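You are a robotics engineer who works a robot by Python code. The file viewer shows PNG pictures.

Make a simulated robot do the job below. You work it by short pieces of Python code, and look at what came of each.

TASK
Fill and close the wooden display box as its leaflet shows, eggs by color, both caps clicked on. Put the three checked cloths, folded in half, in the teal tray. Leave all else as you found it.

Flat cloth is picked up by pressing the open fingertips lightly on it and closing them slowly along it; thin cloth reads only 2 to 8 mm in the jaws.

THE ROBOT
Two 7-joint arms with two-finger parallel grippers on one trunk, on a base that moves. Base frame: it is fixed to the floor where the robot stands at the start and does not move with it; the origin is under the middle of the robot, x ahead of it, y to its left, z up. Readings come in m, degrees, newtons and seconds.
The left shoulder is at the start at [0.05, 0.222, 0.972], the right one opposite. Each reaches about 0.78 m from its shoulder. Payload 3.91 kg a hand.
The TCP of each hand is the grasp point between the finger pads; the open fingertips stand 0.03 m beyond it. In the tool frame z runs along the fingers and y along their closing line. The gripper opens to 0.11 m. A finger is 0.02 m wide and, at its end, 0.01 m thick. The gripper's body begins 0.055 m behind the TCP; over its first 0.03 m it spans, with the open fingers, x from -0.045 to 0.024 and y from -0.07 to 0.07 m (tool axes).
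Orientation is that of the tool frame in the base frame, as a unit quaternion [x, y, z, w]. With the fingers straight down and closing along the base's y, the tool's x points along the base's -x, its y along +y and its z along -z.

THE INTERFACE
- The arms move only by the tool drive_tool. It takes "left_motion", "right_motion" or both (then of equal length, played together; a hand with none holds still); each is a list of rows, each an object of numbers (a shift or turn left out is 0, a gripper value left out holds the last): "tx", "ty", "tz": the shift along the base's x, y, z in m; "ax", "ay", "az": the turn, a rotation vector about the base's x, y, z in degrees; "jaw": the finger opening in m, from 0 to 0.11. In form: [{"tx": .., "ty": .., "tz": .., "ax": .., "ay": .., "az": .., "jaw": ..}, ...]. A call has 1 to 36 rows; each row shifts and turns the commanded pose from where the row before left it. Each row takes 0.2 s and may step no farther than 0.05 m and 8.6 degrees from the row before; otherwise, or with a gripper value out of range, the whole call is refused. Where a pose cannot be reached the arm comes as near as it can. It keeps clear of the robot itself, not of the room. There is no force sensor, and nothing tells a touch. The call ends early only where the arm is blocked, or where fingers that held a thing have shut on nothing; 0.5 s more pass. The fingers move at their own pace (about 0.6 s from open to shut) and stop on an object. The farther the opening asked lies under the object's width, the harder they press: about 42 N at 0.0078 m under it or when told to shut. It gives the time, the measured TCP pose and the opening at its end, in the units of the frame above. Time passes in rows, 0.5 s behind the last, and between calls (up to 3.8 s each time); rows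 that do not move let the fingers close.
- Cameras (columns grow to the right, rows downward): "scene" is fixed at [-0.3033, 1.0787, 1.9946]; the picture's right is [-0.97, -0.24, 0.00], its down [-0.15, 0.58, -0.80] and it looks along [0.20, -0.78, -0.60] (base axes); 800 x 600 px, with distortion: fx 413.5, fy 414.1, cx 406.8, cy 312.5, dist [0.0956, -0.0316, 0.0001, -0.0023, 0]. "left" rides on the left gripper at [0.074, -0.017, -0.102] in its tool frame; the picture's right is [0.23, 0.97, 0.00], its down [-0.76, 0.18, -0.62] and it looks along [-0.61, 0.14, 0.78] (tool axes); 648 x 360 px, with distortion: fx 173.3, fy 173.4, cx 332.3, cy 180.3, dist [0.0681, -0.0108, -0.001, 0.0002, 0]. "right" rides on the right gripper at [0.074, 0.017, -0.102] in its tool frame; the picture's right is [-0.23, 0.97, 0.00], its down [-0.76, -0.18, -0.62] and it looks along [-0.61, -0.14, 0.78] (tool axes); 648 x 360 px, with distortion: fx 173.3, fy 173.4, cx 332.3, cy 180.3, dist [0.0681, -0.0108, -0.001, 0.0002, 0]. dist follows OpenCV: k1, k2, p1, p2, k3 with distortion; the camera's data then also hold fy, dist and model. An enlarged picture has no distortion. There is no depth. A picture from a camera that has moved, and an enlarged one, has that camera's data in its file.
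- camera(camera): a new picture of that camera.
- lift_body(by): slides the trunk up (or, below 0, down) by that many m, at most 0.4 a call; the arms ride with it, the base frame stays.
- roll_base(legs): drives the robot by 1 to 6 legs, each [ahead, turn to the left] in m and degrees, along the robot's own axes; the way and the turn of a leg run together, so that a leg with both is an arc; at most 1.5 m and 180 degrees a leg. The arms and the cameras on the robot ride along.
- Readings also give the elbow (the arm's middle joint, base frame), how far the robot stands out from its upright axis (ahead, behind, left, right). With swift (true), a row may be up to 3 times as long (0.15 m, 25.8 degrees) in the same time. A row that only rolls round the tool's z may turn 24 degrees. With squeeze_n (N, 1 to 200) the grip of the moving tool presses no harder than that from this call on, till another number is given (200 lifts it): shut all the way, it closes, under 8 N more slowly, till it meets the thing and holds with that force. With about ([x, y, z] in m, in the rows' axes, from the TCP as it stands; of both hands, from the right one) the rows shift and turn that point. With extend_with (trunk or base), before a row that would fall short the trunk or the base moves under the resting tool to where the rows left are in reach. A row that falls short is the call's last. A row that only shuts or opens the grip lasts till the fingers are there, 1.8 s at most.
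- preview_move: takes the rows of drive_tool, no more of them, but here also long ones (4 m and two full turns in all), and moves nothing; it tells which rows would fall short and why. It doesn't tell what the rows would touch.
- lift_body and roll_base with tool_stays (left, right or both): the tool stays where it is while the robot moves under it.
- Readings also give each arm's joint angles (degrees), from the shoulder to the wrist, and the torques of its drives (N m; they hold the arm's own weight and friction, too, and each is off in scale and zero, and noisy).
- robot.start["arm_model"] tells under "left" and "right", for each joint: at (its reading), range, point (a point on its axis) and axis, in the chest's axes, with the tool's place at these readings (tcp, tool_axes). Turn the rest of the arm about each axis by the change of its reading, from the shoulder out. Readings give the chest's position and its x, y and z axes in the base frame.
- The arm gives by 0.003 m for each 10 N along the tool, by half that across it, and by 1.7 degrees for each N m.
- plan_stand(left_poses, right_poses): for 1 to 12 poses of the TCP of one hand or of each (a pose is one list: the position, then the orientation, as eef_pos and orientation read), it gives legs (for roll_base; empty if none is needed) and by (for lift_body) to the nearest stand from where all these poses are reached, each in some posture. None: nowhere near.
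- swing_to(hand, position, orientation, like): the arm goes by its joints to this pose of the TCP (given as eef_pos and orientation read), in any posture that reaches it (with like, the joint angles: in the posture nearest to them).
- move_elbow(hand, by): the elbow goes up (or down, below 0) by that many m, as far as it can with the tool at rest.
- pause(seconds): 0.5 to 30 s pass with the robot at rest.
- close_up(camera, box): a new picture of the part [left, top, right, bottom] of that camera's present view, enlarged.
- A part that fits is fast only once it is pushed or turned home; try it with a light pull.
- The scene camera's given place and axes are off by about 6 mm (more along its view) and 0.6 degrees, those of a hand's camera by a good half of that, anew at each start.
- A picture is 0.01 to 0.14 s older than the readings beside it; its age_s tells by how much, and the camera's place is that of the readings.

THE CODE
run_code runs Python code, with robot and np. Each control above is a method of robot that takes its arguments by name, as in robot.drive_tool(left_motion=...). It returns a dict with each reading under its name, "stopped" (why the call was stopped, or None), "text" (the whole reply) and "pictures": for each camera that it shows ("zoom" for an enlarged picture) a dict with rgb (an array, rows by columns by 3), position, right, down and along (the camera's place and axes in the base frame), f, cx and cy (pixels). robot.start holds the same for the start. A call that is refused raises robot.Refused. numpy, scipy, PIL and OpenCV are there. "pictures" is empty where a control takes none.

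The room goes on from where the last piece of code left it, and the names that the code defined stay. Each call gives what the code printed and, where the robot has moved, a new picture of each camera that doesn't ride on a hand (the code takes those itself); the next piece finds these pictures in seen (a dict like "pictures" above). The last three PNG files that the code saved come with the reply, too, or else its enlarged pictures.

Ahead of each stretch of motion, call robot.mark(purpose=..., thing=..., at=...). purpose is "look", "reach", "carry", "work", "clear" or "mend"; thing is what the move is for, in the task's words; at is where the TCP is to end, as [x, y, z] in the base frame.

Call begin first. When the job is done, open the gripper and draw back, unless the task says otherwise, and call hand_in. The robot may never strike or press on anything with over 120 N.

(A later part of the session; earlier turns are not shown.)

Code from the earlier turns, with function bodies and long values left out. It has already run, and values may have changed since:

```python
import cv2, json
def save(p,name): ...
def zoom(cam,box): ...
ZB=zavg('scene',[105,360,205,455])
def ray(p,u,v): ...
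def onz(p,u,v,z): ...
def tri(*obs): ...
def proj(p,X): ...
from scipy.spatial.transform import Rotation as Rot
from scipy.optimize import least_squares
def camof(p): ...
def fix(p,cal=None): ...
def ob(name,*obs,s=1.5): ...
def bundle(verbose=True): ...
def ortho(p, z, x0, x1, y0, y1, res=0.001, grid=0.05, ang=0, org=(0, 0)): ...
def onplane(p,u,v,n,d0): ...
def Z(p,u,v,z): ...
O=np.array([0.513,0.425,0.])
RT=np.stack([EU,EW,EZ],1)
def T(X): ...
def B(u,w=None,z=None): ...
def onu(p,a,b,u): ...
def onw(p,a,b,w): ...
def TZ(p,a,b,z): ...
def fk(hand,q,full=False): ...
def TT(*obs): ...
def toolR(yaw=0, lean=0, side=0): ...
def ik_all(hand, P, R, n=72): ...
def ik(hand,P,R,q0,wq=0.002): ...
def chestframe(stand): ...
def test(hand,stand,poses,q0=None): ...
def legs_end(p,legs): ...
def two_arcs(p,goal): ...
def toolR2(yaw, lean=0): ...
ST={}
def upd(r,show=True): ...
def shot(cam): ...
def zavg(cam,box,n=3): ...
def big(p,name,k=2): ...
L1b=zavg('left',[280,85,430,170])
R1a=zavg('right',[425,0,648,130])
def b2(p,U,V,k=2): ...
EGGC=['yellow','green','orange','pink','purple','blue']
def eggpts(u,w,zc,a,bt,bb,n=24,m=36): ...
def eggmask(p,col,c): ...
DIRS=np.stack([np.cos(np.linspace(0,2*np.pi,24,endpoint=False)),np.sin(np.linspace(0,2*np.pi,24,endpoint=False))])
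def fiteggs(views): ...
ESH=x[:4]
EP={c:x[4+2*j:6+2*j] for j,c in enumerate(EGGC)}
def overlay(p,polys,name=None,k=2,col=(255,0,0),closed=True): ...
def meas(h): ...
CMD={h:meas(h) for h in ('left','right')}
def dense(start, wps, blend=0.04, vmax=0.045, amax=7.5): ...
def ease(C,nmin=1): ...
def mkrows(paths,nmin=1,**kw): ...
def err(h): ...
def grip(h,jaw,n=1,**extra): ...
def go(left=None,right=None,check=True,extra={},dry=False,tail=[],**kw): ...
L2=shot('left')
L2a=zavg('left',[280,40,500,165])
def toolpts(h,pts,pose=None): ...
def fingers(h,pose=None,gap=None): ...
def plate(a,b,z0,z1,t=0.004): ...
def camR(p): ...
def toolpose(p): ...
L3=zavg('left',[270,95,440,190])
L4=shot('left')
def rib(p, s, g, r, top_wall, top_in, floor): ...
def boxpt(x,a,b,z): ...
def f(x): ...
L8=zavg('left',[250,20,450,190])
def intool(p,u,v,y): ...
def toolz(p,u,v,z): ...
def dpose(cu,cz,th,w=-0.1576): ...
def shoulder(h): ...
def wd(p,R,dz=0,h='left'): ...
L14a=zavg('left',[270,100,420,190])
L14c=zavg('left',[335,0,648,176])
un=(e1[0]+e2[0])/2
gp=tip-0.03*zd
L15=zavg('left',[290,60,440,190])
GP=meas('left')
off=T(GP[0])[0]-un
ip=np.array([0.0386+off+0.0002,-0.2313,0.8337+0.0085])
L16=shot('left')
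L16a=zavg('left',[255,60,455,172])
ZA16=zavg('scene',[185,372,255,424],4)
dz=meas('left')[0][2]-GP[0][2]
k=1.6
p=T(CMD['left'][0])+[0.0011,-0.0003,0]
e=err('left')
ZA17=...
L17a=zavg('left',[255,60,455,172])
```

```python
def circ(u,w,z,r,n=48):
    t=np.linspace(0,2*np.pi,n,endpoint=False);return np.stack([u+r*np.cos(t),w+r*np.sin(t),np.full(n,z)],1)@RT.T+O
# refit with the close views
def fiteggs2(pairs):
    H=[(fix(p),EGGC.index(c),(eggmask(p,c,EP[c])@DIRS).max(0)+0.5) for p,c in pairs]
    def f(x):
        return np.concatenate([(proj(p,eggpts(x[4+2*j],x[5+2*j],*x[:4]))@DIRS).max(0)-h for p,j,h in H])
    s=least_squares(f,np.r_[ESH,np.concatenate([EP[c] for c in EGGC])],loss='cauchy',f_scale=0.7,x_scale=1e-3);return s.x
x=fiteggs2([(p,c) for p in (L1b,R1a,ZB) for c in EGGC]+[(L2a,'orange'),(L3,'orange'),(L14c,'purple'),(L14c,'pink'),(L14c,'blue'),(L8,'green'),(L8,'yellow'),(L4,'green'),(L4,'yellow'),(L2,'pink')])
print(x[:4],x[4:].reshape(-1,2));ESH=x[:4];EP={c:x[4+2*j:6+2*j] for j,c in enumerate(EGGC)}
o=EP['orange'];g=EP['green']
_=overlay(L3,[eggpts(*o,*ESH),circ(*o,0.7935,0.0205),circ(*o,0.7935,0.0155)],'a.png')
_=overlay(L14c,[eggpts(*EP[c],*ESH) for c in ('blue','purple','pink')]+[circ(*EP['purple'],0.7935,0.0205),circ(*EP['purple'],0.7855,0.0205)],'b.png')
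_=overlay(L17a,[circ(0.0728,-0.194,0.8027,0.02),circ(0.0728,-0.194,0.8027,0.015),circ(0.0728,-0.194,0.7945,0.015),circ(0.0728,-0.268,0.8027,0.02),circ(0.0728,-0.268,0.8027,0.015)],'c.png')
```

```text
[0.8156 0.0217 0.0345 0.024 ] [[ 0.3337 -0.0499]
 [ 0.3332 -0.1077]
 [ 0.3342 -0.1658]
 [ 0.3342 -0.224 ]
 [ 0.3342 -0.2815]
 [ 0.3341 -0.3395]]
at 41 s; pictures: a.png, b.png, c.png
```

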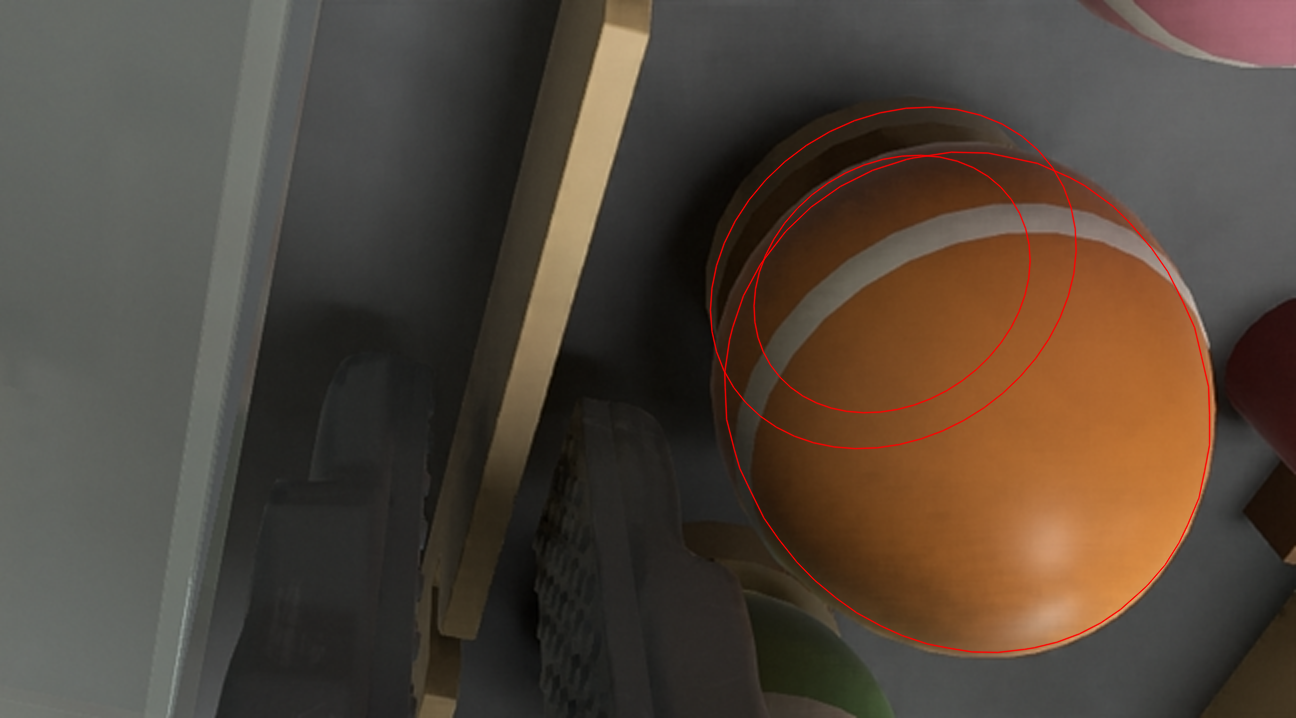

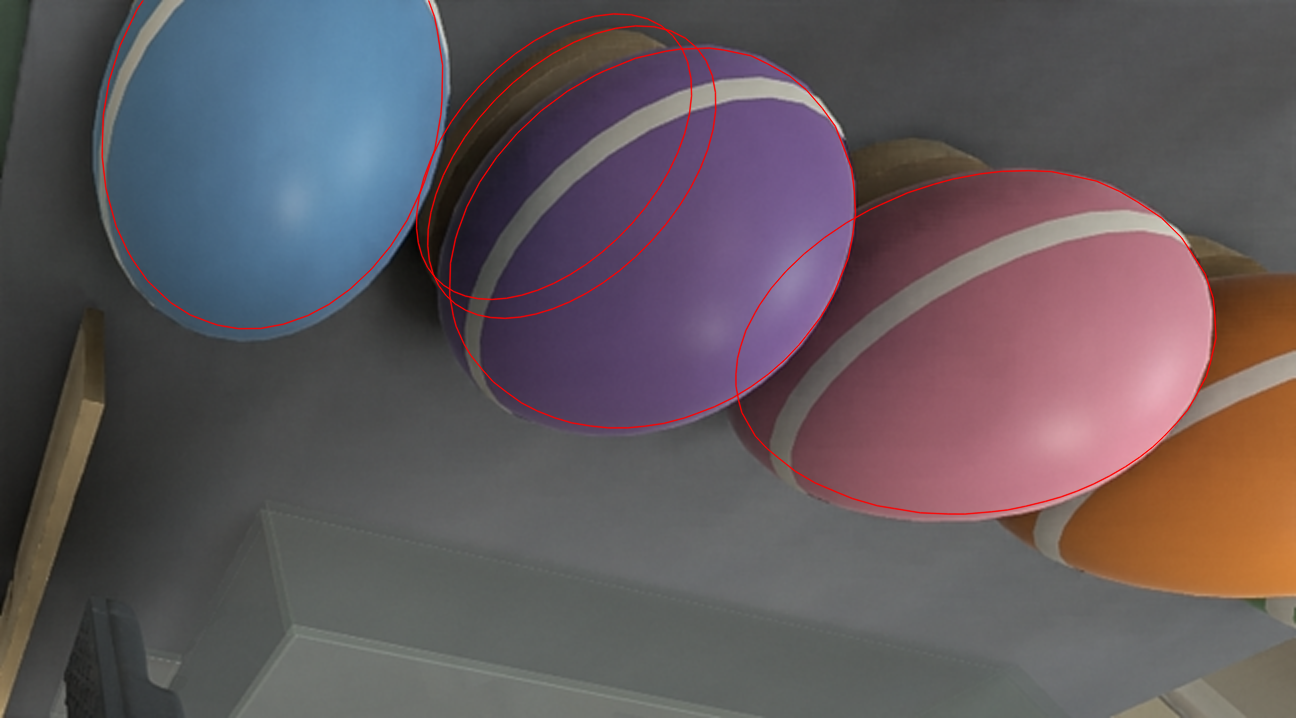

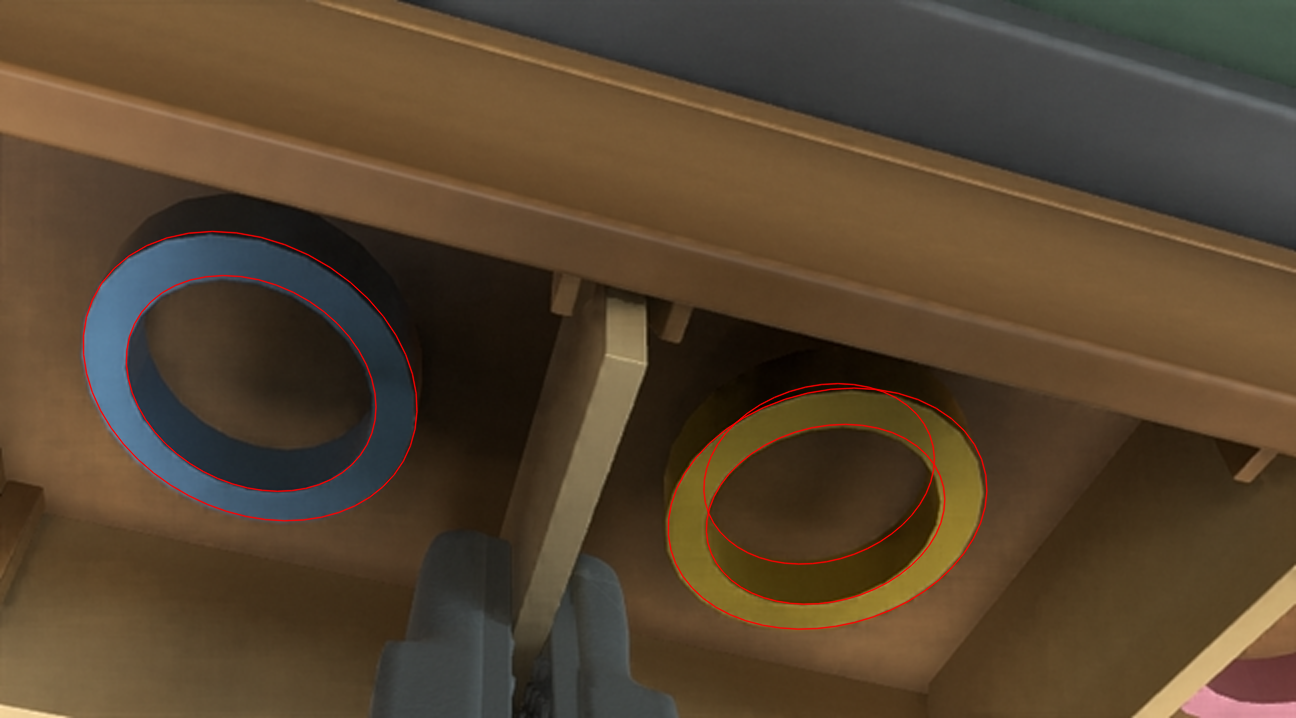

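```python
from scipy.ndimage import map_coordinates, gaussian_filter
def egg3(u,w,zc,a,b,k,n=40,m=48):
    t=np.sin(np.linspace(-np.pi/2,np.pi/2,n));r=a*np.sqrt(1-t*t)*(1-k*t);z=zc+b*t
    ph=np.linspace(0,2*np.pi,m,endpoint=False)
    P=np.stack([u+np.outer(r,np.cos(ph)),w+np.outer(r,np.sin(ph)),np.repeat(z[:,None],m,1)],-1).reshape(-1,3)
    return P@RT.T+O
D2=np.stack([np.cos(np.linspace(0,2*np.pi,48,endpoint=False)),np.sin(np.linspace(0,2*np.pi,48,endpoint=False))])
def edges(p,P,rng=7):
    F=fix(p);uv=proj(F,P);S=uv@D2;pt=uv[S.argmax(0)];im=gaussian_filter(p['rgb'].astype(float),(0.6,0.6,0));out=[]
    H,W=im.shape[:2];s=np.arange(-rng,rng+.01,0.25)
    for i in range(D2.shape[1]):
        q=pt[i]+s[:,None]*D2[:,i]
        if q.min()<1 or q[:,0].max()>W-2 or q[:,1].max()>H-2: continue
        v=np.stack([map_coordinates(im[...,c],[q[:,1],q[:,0]],order=1) for c in range(3)],1)
        g=np.linalg.norm(v[4:]-v[:-4],axis=1);j=g.argmax()
        if g[j]>8: out.append((i,pt[i]@D2[:,i]+s[j+2]))
    return F,np.array([o[0] for o in out],int),np.array([o[1] for o in out])
pairs=[(p,c) for p in (L1b,R1a,ZB) for c in EGGC]+[(L2a,'orange'),(L2a,'pink'),(L3,'orange'),(L14c,'purple'),(L14c,'pink'),(L14c,'blue'),(L8,'green'),(L8,'yellow'),(L4,'green'),(L4,'yellow'),(L4,'orange')]
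x=np.r_[0.8195,0.0224,0.0305,0.1,np.concatenate([EP[c] for c in EGGC])]
for it,rng in enumerate((7,4,3)):
    E=[(EGGC.index(c),edges(p,egg3(*x[4+2*EGGC.index(c):6+2*EGGC.index(c)],*x[:4]),rng if p['f']>300 else 2)) for p,c in pairs]
    def f(x): return np.concatenate([(proj(F,egg3(x[4+2*j],x[5+2*j],*x[:4]))@D2[:,ii]).max(0)-h for j,(F,ii,h) in E if len(ii)])
    s=least_squares(f,x,loss='cauchy',f_scale=0.7,x_scale=np.r_[1e-3,1e-3,1e-3,0.05,np.ones(12)*1e-3]);x=s.x;print(x[:4],x[4:].reshape(-1,2).tolist(),np.median(np.abs(s.fun)))
E3=x[:4];EP={c:x[4+2*j:6+2*j] for j,c in enumerate(EGGC)}
_=overlay(L14c,[egg3(*EP[c],*E3) for c in ('blue','purple','pink')],'a.png')
_=overlay(L4,[egg3(*EP[c],*E3) for c in ('green','yellow','orange')],'b.png',k=3)
```

```text
[0.8192 0.0227 0.0312 0.0911] [[0.3343435894004294, -0.04980753051747891], [0.3341436439431944, -0.10766731285897788], [0.33431717895048363, -0.1654039164350845], [0.334984578936063, -0.22393377562118708], [0.3349745544233965, -0.28160110098572116], [0.33441974763794063, -0.3395790089708336]] 0.756979413271722
[0.8197 0.0227 0.0309 0.1162] [[0.33431158149953644, -0.049888041874941974], [0.3341827369134631, -0.10763190492581065], [0.3342625535572408, -0.16539409736134703], [0.3349906773236012, -0.22394011732786456], [0.3347285848144137, -0.2817266041995646], [0.3343722486994783, -0.3396392725978023]] 0.6464809620728715
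[0.8201 0.0227 0.0306 0.1277] [[0.33428360508163285, -0.04991772843551457], [0.33423340451183975, -0.10766850247721071], [0.3342972204483716, -0.16540336882483783], [0.3344812565910617, -0.22373305709637623], [0.3346356596319747, -0.28182618623989514], [0.3343323190509403, -0.3396448882732813]] 0.5245418503268269
at 41 s; pictures: a.png, b.png
```

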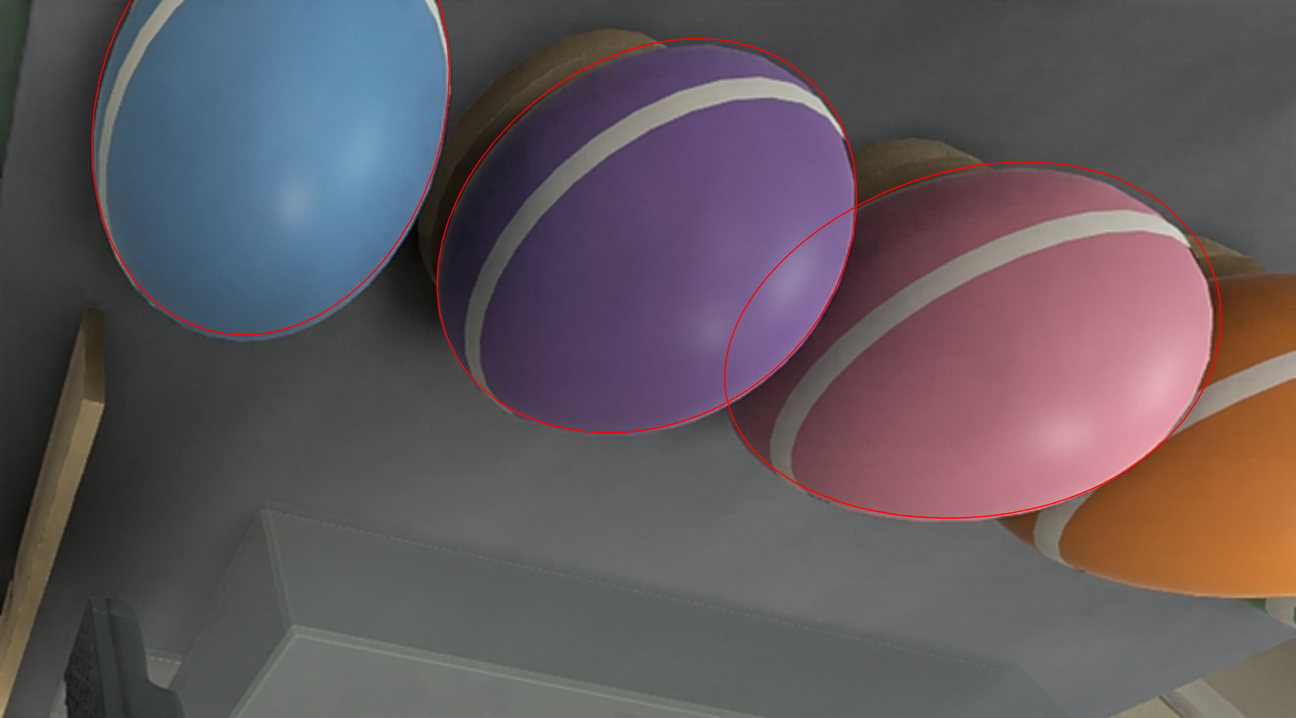

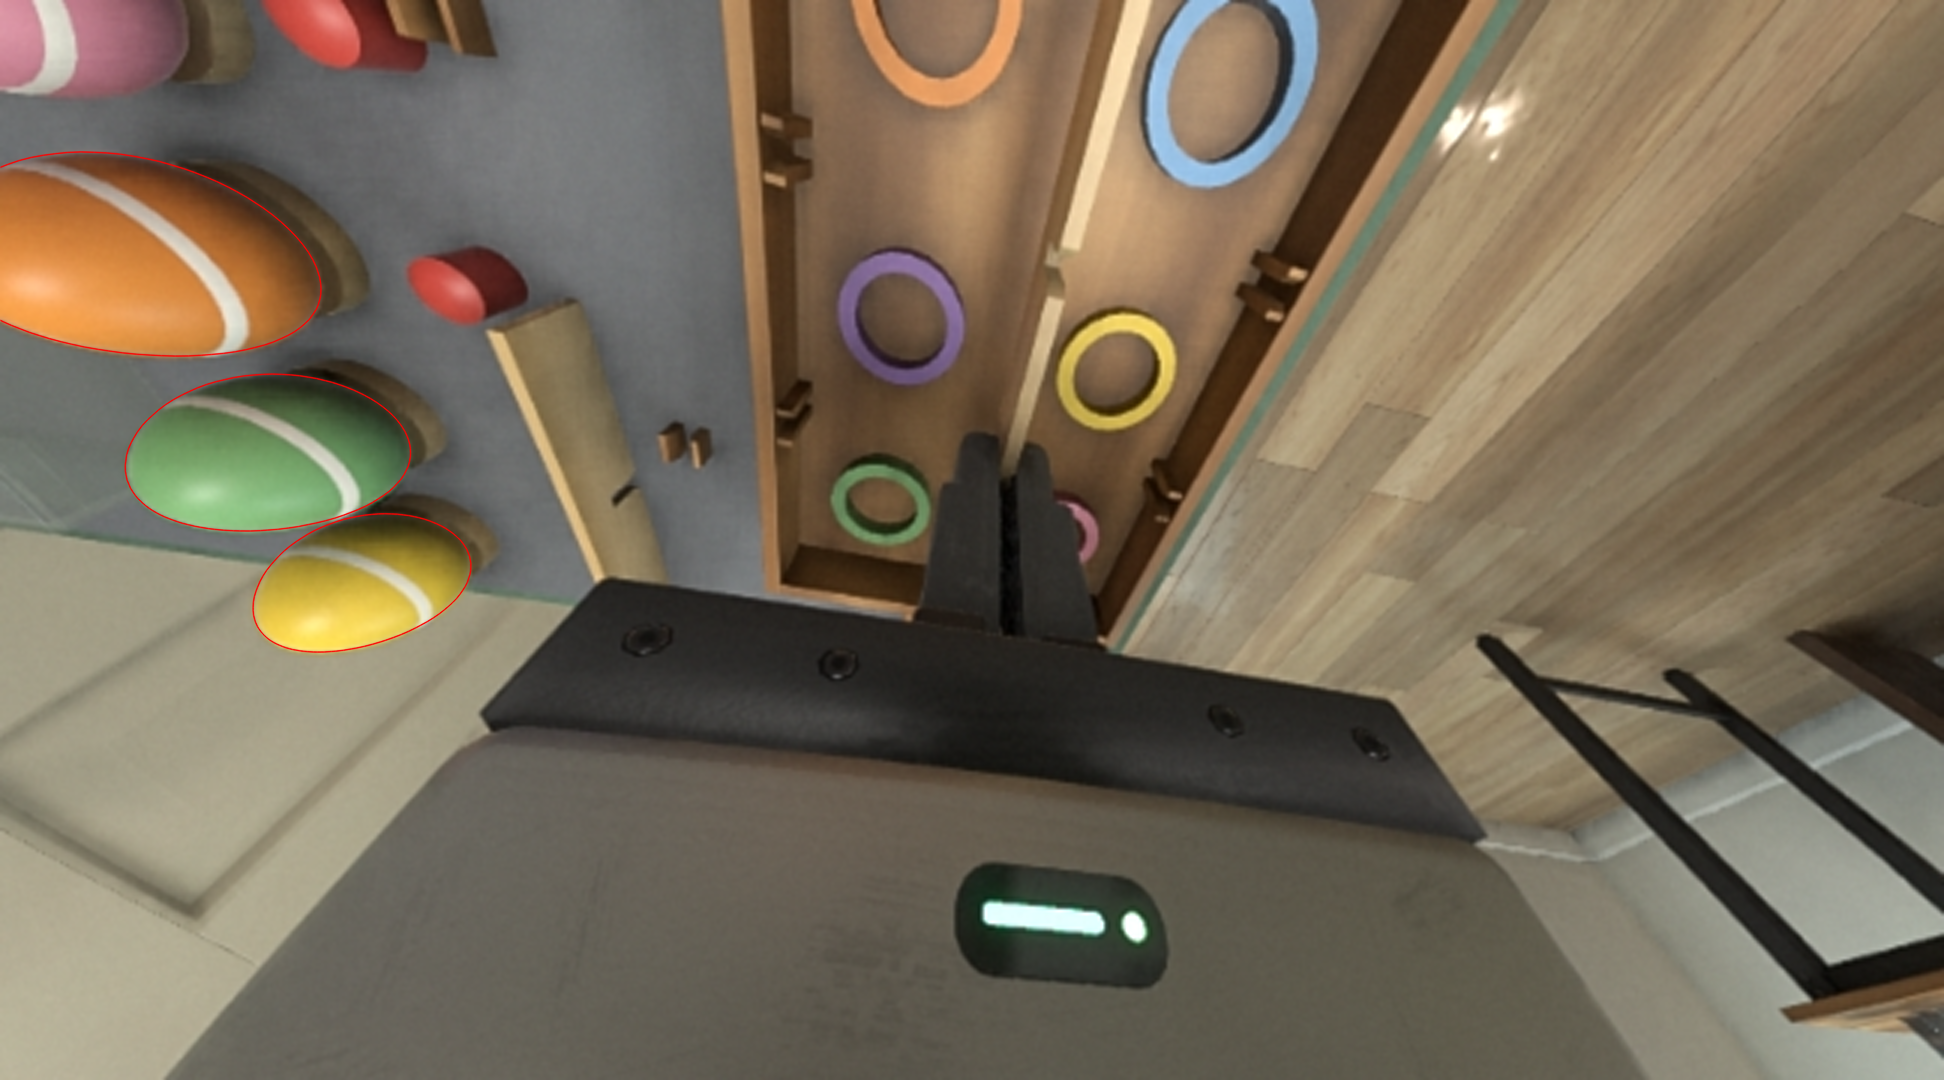

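```python
RING={'pink':(0.0728,-0.1202),'yellow':(0.0728,-0.1941),'blue':(0.0728,-0.268),'green':(0.1467,-0.1202),'purple':(0.1467,-0.1941),'orange':(0.1467,-0.268)}
RE=toolR(45);ZE=0.8373;BIAS=np.array([0.0003,-0.0002])
robot.mark(purpose='clear',thing='second cross divider',at=list(CMD['left'][0]+[0,0,0.05]))
r=grip('left',0.018)
p0=T(CMD['left'][0]);e=EP['blue']+BIAS
robot.mark(purpose='reach',thing='blue egg',at=list(B(*e,ZE)))
r=go(left=[((p0[0],p0[1],0.885),None,None,0.03),((0.20,-0.285,0.905),toolR2(22,7),0.045),((*e,0.905),RE,0.057),((*e,ZE),None,None,0.022)],blend=0.022)
L18=zavg('left',[240,80,440,200]);_=overlay(L18,[egg3(*EP['blue'],*E3)]+fingers('left'),'a.png')
ZA18=zavg('scene',[145,340,265,450],3);save(ZA18,'b.png')
```

```text
left gap 0.0181 T [ 0.0824 -0.2314  0.8419] err [0.  0.2 0.2] [-0.08  0.13  0.2 ] None
left 13 rows; T [ 0.3348 -0.3393  0.8371] err [ 0.2  0.5 -0.2] [-0.29  0.15  0.01] gap 0.0566 q [  76.   34. -101.   72.  -96.   68.  -95.] tq [12.37, 0.37, 5.43, 0.26, -0.11, 0.07, 0.05]
at 45 s; pictures: scene, a.png, b.png
```

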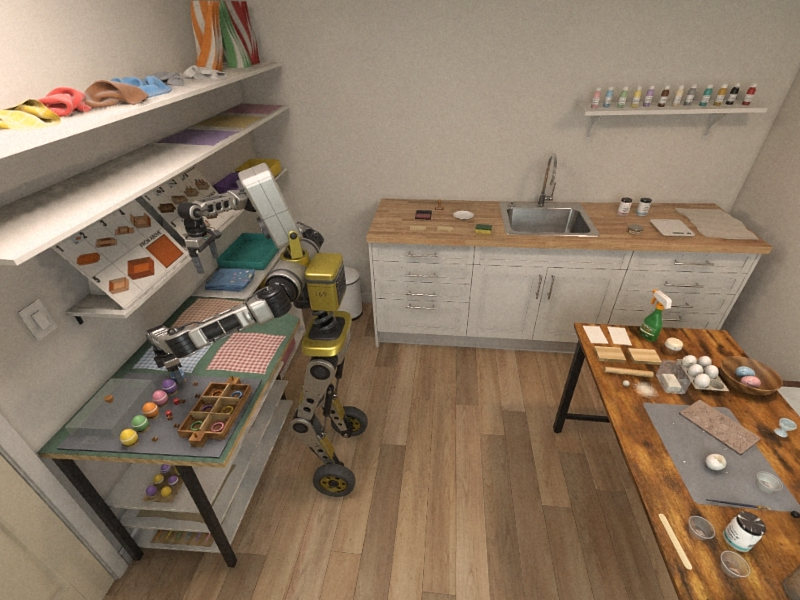

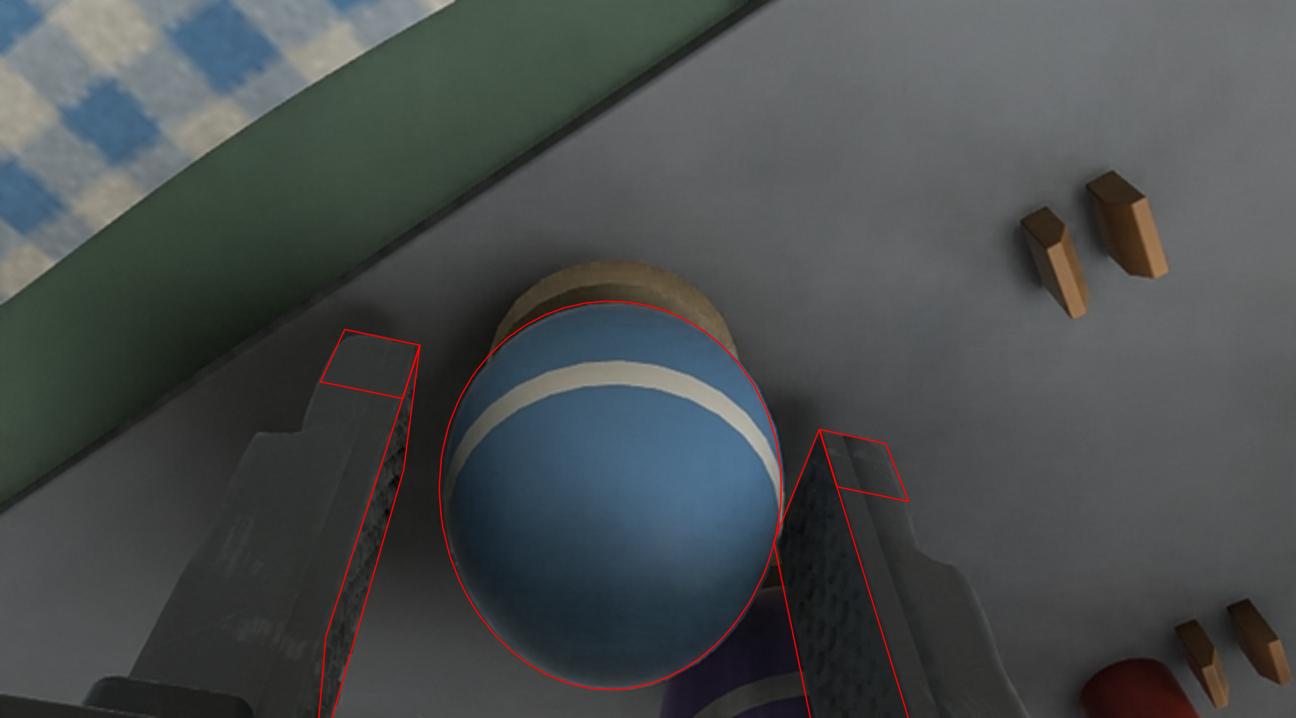

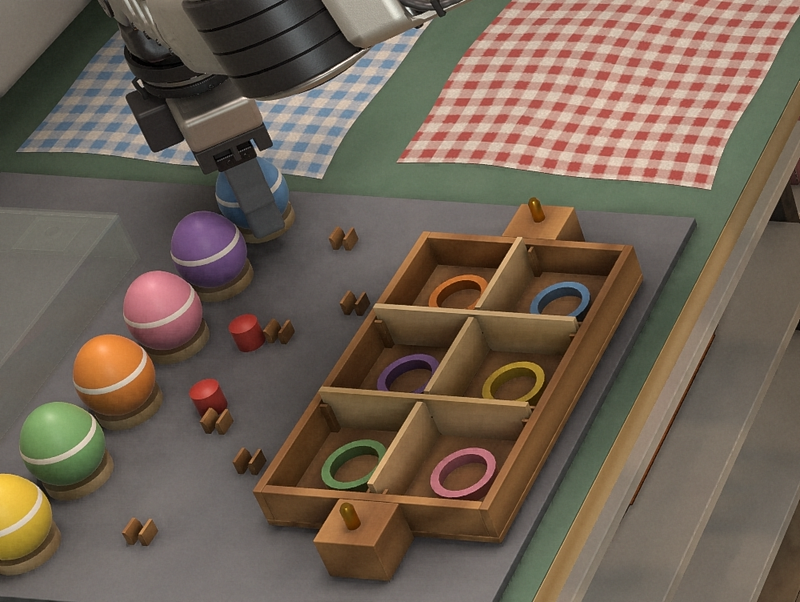

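```python
def egg_place(c,zc=0.905):
    r=grip('left',0.0,squeeze_n=15)
    assert 0.040<ST['left_finger_gap']<0.048
    p0=T(CMD['left'][0]);t=np.array(RING[c])+BIAS
    robot.mark(purpose='carry',thing=c+' egg onto its ring',at=list(B(*t,ZE+0.008)))
    r=go(left=[((p0[0],p0[1],zc),None,None,0.03),((*t,zc),None,None),((*t,0.872),None,None,0.022),((*t,ZE+0.008),None,None,0.012)],blend=0.022)
egg_place('blue')
L19=zavg('left',[240,80,440,200]);_=overlay(L19,[egg3(*RING['blue'],E3[0]+0.008,*E3[1:])],'a.png')
ZA19=zavg('scene',[185,365,265,425],3);save(ZA19,'b.png')
```

```text
left gap 0.0448 T [ 0.3344 -0.3391  0.8371] err [-0.2  0.8 -0.2] [-0.25  0.04  0.01] None
left 14 rows; T [ 0.0735 -0.2677  0.846 ] err [0.4 0.5 0.7] [-0.25  0.04  0.01] gap 0.0448 q [  75.   77. -116.  132. -122.   64.  -72.] tq [4.11, 1.36, 3.92, 2.36, -0.13, -0.04, 0.06]
at 50 s; pictures: scene, a.png, b.png
```

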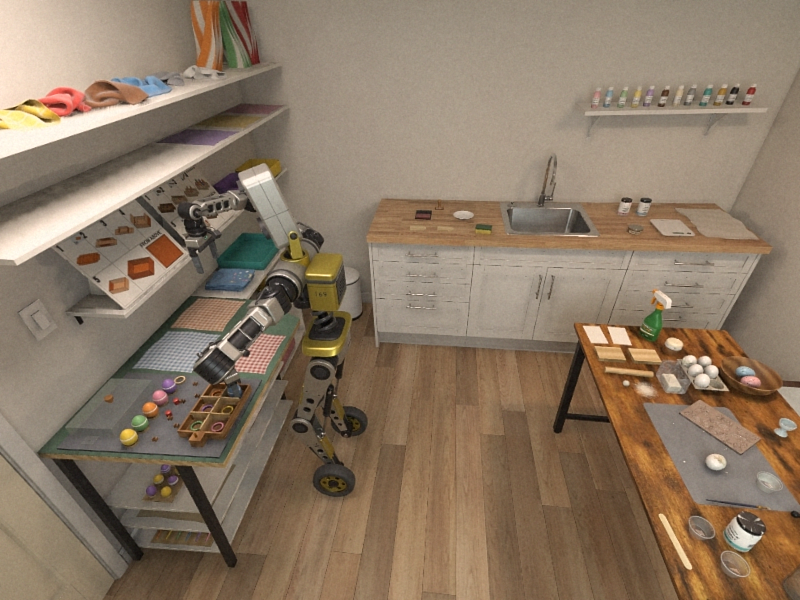

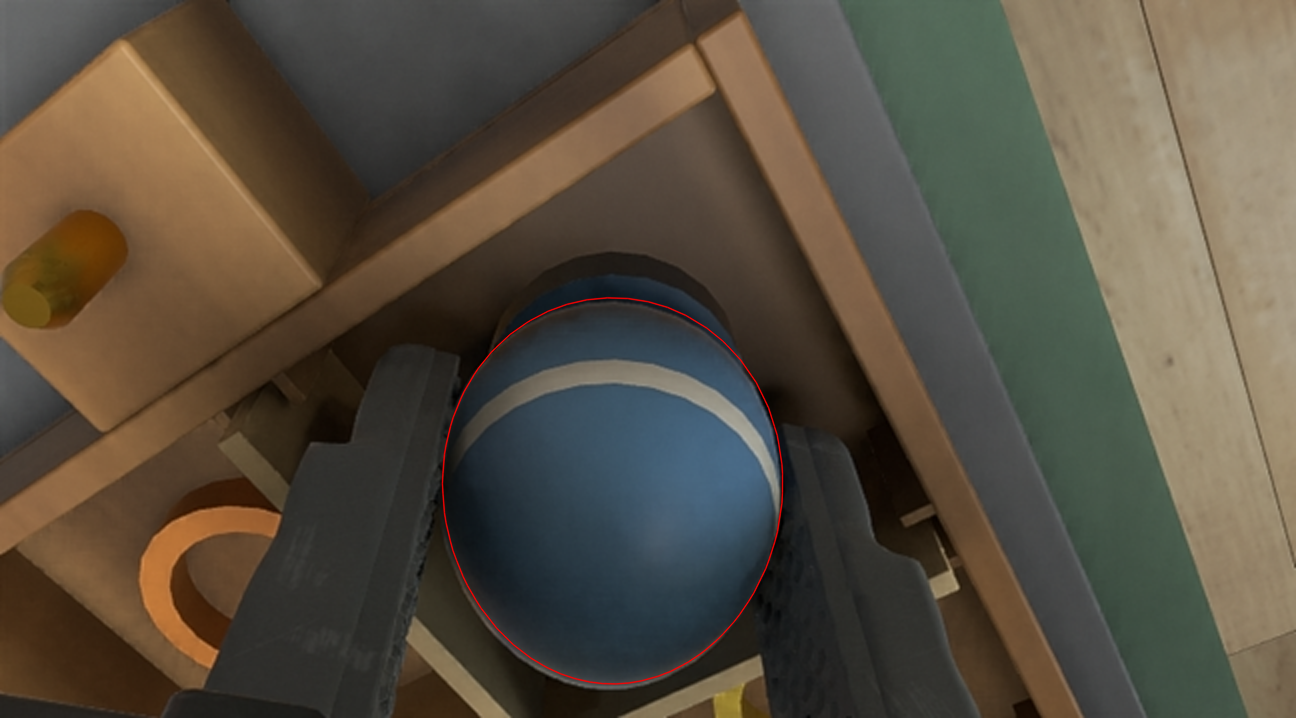

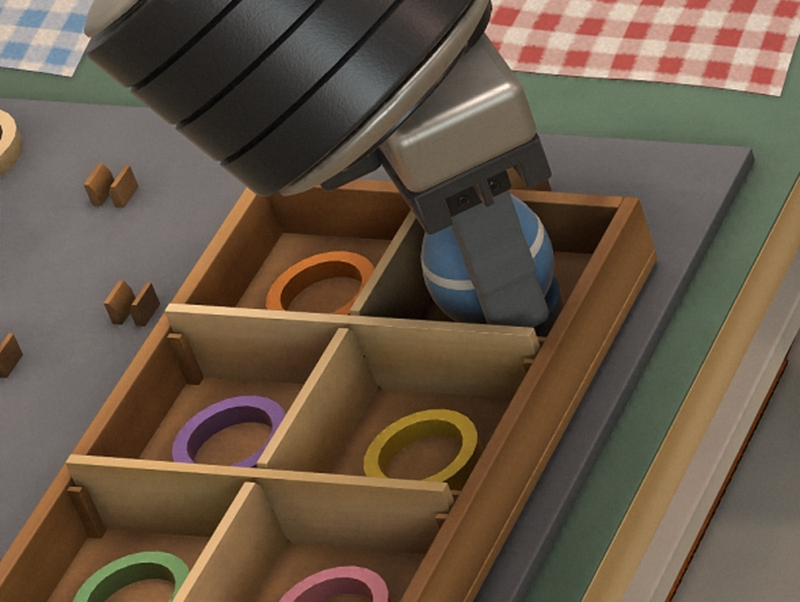

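```python
def egg_release(c):
    robot.mark(purpose='clear',thing=c+' egg',at=list(CMD['left'][0]+[0,0,0.06]))
    return grip('left',0.051)
def egg_reach(c,zc=0.915):
    p0=T(CMD['left'][0]);e=EP[c]+BIAS*0.5
    robot.mark(purpose='reach',thing=c+' egg',at=list(B(*e,ZE)))
    r=go(left=[((p0[0],p0[1],zc),None,None,0.03),((*e,zc),RE,0.057),((*e,ZE),None,None,0.022)],blend=0.022)
egg_release('blue')
L20=zavg('left',[240,80,440,200]);_=overlay(L20,[egg3(*RING['blue'],E3[0]+0.008,*E3[1:])],'a.png')
egg_reach('pink')
L21=zavg('left',[240,80,440,200]);_=overlay(L21,[egg3(*EP['pink'],*E3)]+fingers('left'),'b.png')
ZA19=zavg('scene',[185,365,265,425],3);save(ZA19,'c.png')
```

```text
left gap 0.0507 T [ 0.0735 -0.2677  0.8459] err [0.4 0.5 0.6] [-0.25  0.04  0.01] None
left 13 rows; T [ 0.3345 -0.2233  0.8376] err [-0.2  0.6  0.3] [-0.26 -0.32  0.01] gap 0.0566 q [  77.   45. -104.   68.  -90.   65. -112.] tq [11.18, -0.01, 5.21, -0.58, -0.08, 0.01, 0.01]
at 53 s; pictures: scene, a.png, b.png, c.png
```

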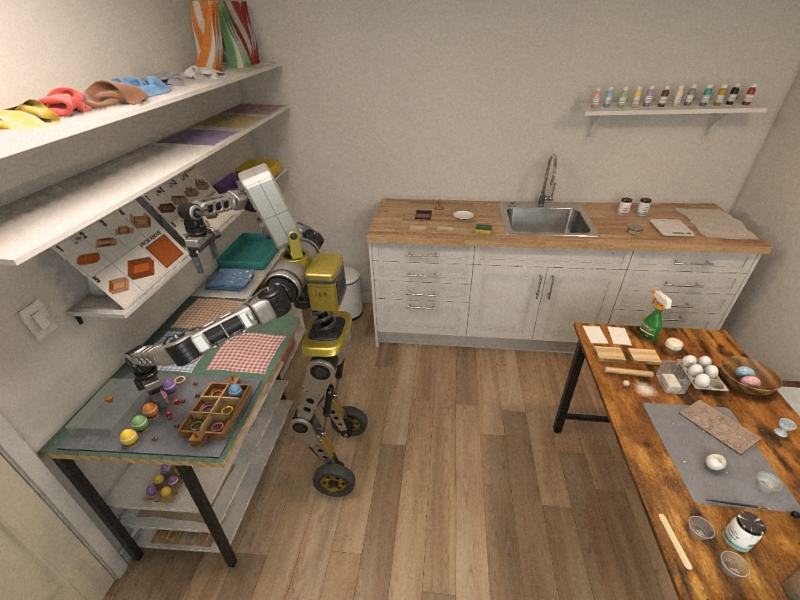

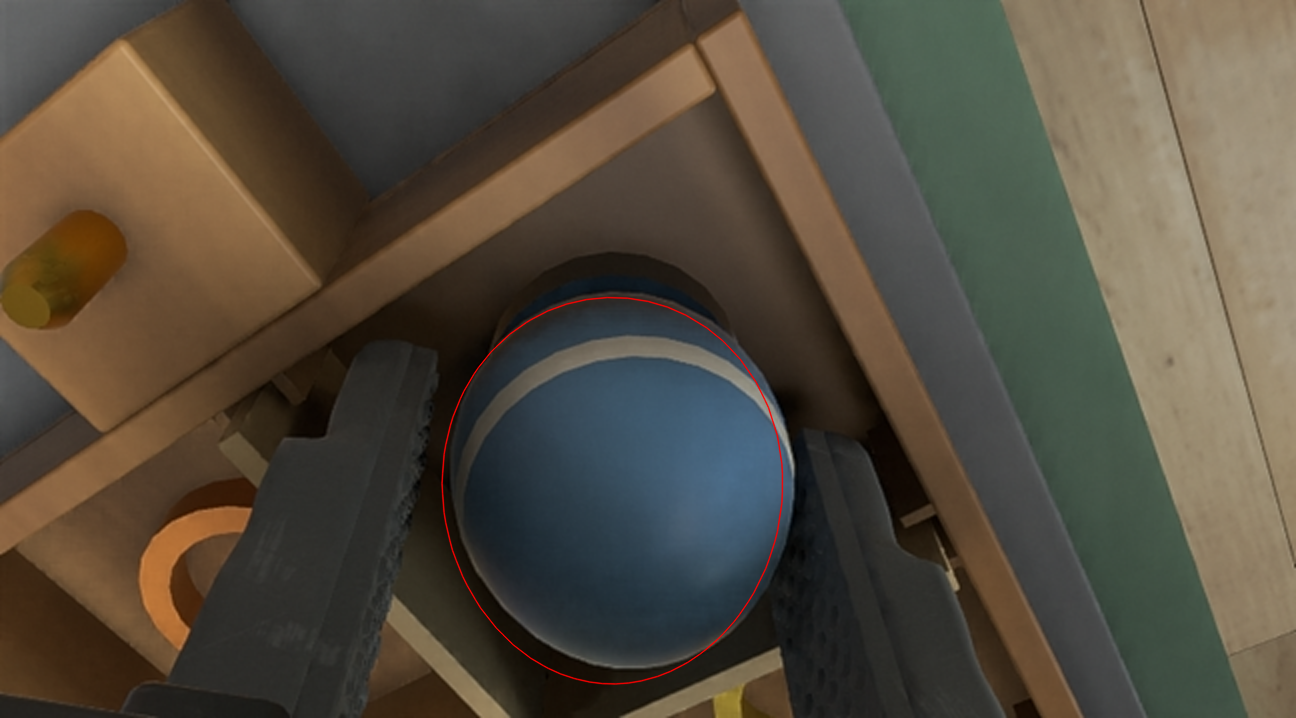

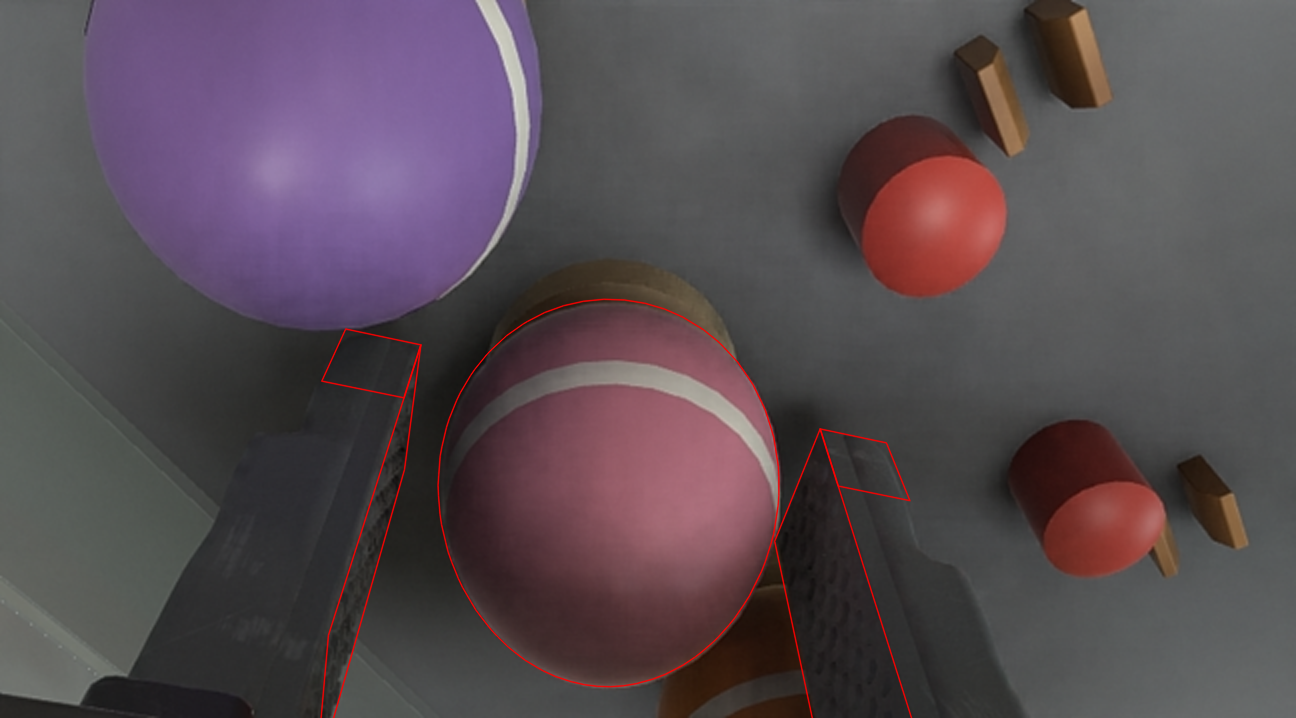

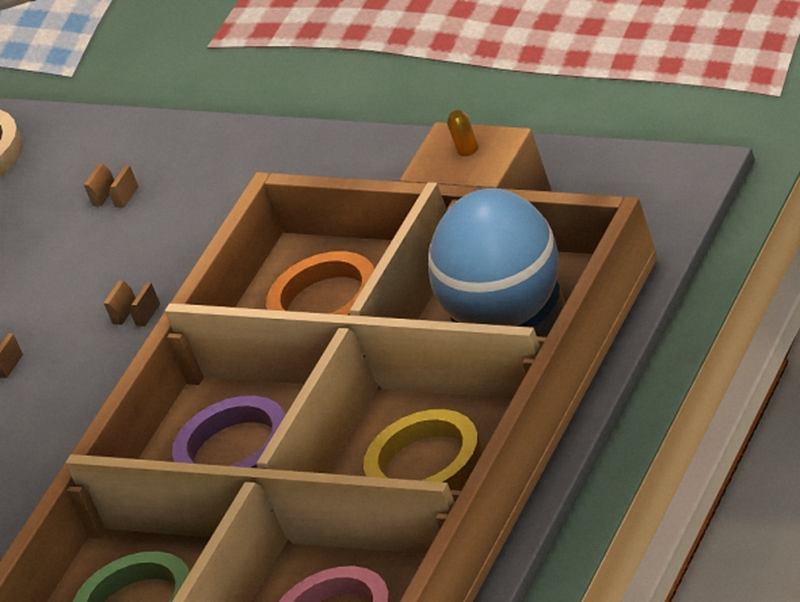

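```python
def eggpose(x,n=40,m=48):
    P=(egg3(0,0,0,*E3[1:],n=n,m=m)-O)@RT
    R=Rot.from_rotvec(np.radians([x[3],x[4],0])).as_matrix()
    return (P@R.T+x[:3])@RT.T+O
def band(x,dz,r=0.0228,n=180):
    t=np.linspace(0,2*np.pi,n,endpoint=False);P=np.stack([r*np.cos(t),r*np.sin(t),np.full(n,dz)],1)
    R=Rot.from_rotvec(np.radians([x[3],x[4],0])).as_matrix();return (P@R.T+x[:3])@RT.T+O
def bandpts(p,x):
    hull=cv2.convexHull(proj(fix(p),eggpose(x)).astype(np.int32));roi=np.zeros(p['rgb'].shape[:2],np.uint8);cv2.fillConvexPoly(roi,hull,1)
    roi=cv2.erode(roi,np.ones((7,7),np.uint8))
    im=p['rgb'].astype(float);s=(im.max(2)-im.min(2))/(im.max(2)+1)
    m=((s<0.27)&(im[...,0]>=im[...,2]-3)&(im[...,0]>=im[...,1]-3)&(im[...,1]>=im[...,2]-3)&(im.max(2)>85)&(roi>0)).astype(np.uint8)
    n,lab,st,_=cv2.connectedComponentsWithStats(m)
    if n<2: return np.zeros((0,2))
    ys,xs=np.nonzero(lab==1+st[1:,4].argmax());return np.stack([xs,ys],1)[::7].astype(float)
from scipy.spatial import cKDTree
def fitpose(views,x0,dzb=None):
    x=np.array(x0,float);free=dzb is None;x=np.r_[x,-0.002 if free else dzb]
    for rng in (9,5,3):
        E=[edges(p,eggpose(x),rng) for p in views];BP=[bandpts(p,x) for p in views]
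        def f(x):
            r=[(proj(F,eggpose(x))@D2[:,ii]).max(0)-h for F,ii,h in E]
            for (F,_,_),bp in zip(E,BP):
                if len(bp): r.append(0.25*cKDTree(proj(F,band(x,x[5],n=1500))).query(bp)[0])
            if not free: r.append([(x[5]-dzb)*1e6])
            return np.concatenate(r)
        x=least_squares(f,x,loss='cauchy',f_scale=1,x_scale=[1e-3,1e-3,1e-3,2,2,1e-3],diff_step=None).x
    return x
xp=fitpose([L21],[*EP['pink'],E3[0],0,0]);print('pink',xp)
xb=fitpose([L20,ZA19],[0.072,-0.268,E3[0]+0.007,0,-5],-0.002);print('blue',xb)
xb2=fitpose([L19],[0.073,-0.268,E3[0]+0.008,0,0],-0.002);print('blue held',xb2)
_=overlay(L20,[eggpose(xb),band(xb,-0.002)],'a.png');_=overlay(ZA19,[eggpose(xb),band(xb,-0.002)],'b.png',k=1.6)
```

```text
pink [ 0.3346 -0.2231  0.8199  0.1439  0.4369  0.0093]
blue [ 0.0702 -0.266   0.8365 11.6876 -3.8075 -0.002 ]
blue held [  0.0749  -0.2656   0.8267 -13.7119  10.5276  -0.002 ]
at 53 s; pictures: a.png, b.png
```

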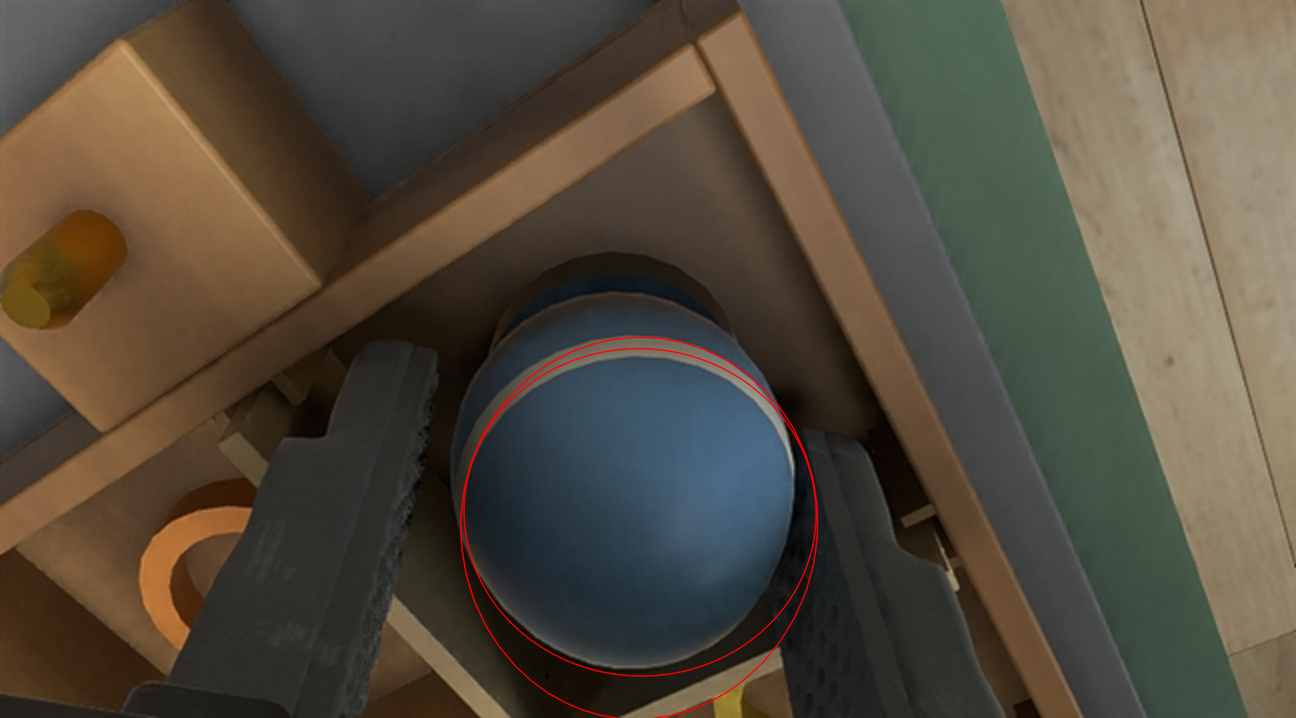

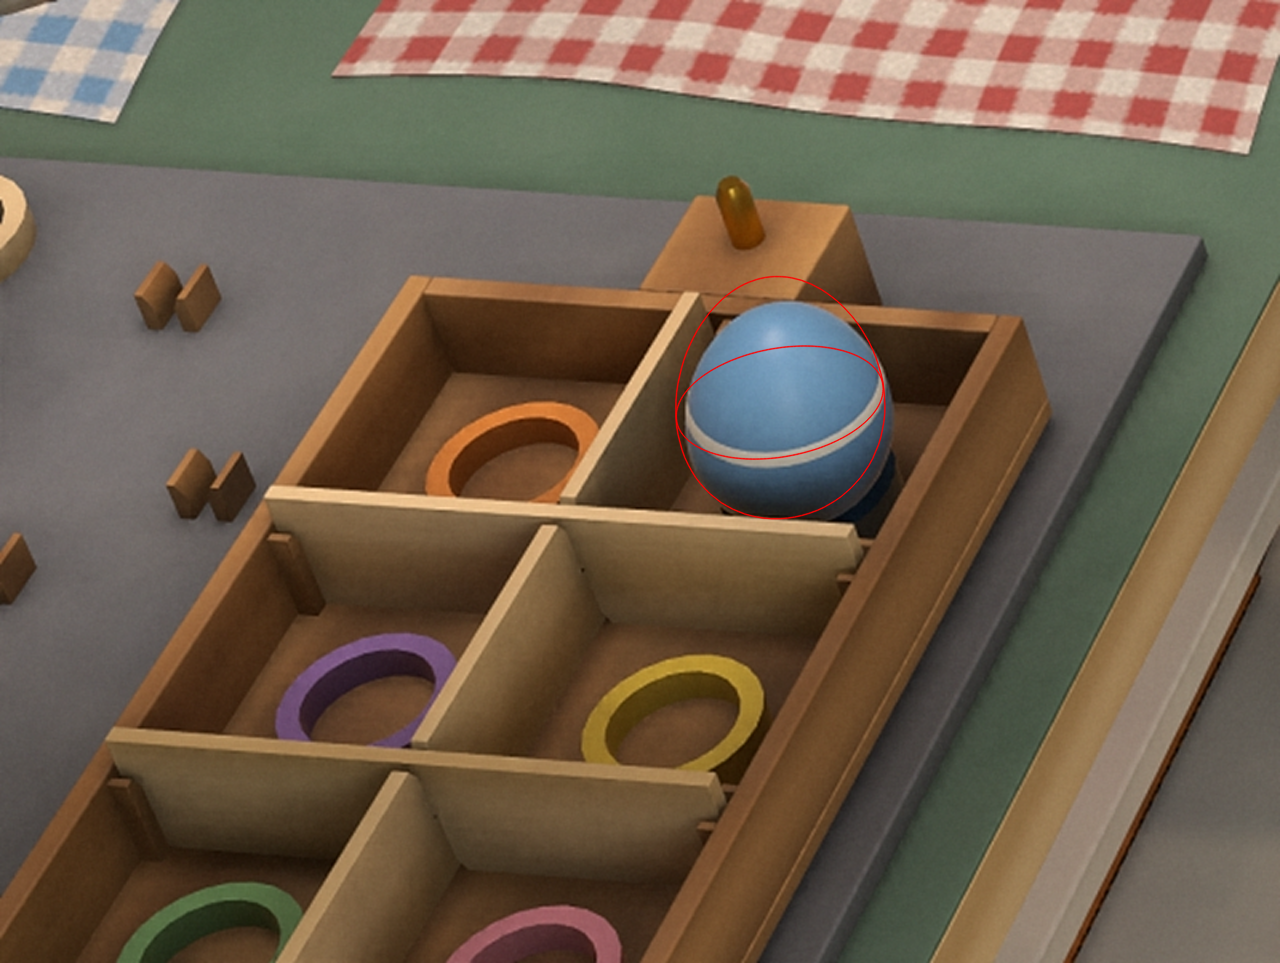

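```python
def band(x,dz,n=180):
    tt=dz/E3[2];r=E3[1]*np.sqrt(1-tt*tt)*(1-E3[3]*tt)+0.0002
    t=np.linspace(0,2*np.pi,n,endpoint=False);P=np.stack([r*np.cos(t),r*np.sin(t),np.full(n,dz)],1)
    R=Rot.from_rotvec(np.radians([x[3],x[4],0])).as_matrix();return (P@R.T+x[:3])@RT.T+O
best=None
for dz in (0.0,0.002,0.004,0.006,0.008):
    x0=[*EP['pink'],E3[0],0,0];bp=bandpts(L21,x0);d=cKDTree(proj(fix(L21),band(x0,dz,n=1500))).query(bp)[0];print(dz,np.median(d))
```

```text
0.0 16.427364039298645
0.002 12.59192367075958
0.004 8.044330875864823
0.006 3.4612658233207094
0.008 2.7185154186849907
at 53 s; pictures: none, as the robot has not moved
```

```python
ds=np.arange(0,0.009,0.0003);x0=[*EP['pink'],E3[0],0,0];bp=bandpts(L21,x0)
DZB=ds[np.argmin([np.mean(cKDTree(proj(fix(L21),band(x0,dz,n=1500))).query(bp)[0]) for dz in ds])];print(DZB)
xb=fitpose([L20,ZA19],[0.0715,-0.268,E3[0]+0.007,0,-5],DZB);print('blue',xb)
xb2=fitpose([L19],[0.073,-0.268,E3[0]+0.008,0,0],DZB);print('blue held',xb2)
_=overlay(L20,[eggpose(xb),band(xb,DZB)],'a.png');_=overlay(ZA19,[eggpose(xb),band(xb,DZB)],'b.png',k=1.6)
```

```text
0.0075
blue [ 0.071  -0.2684  0.8279  0.8969 -7.8083  0.0075]
blue held [ 0.0731 -0.2684  0.8294  0.8946 -0.6974  0.0075]
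at 53 s; pictures: a.png, b.png
```

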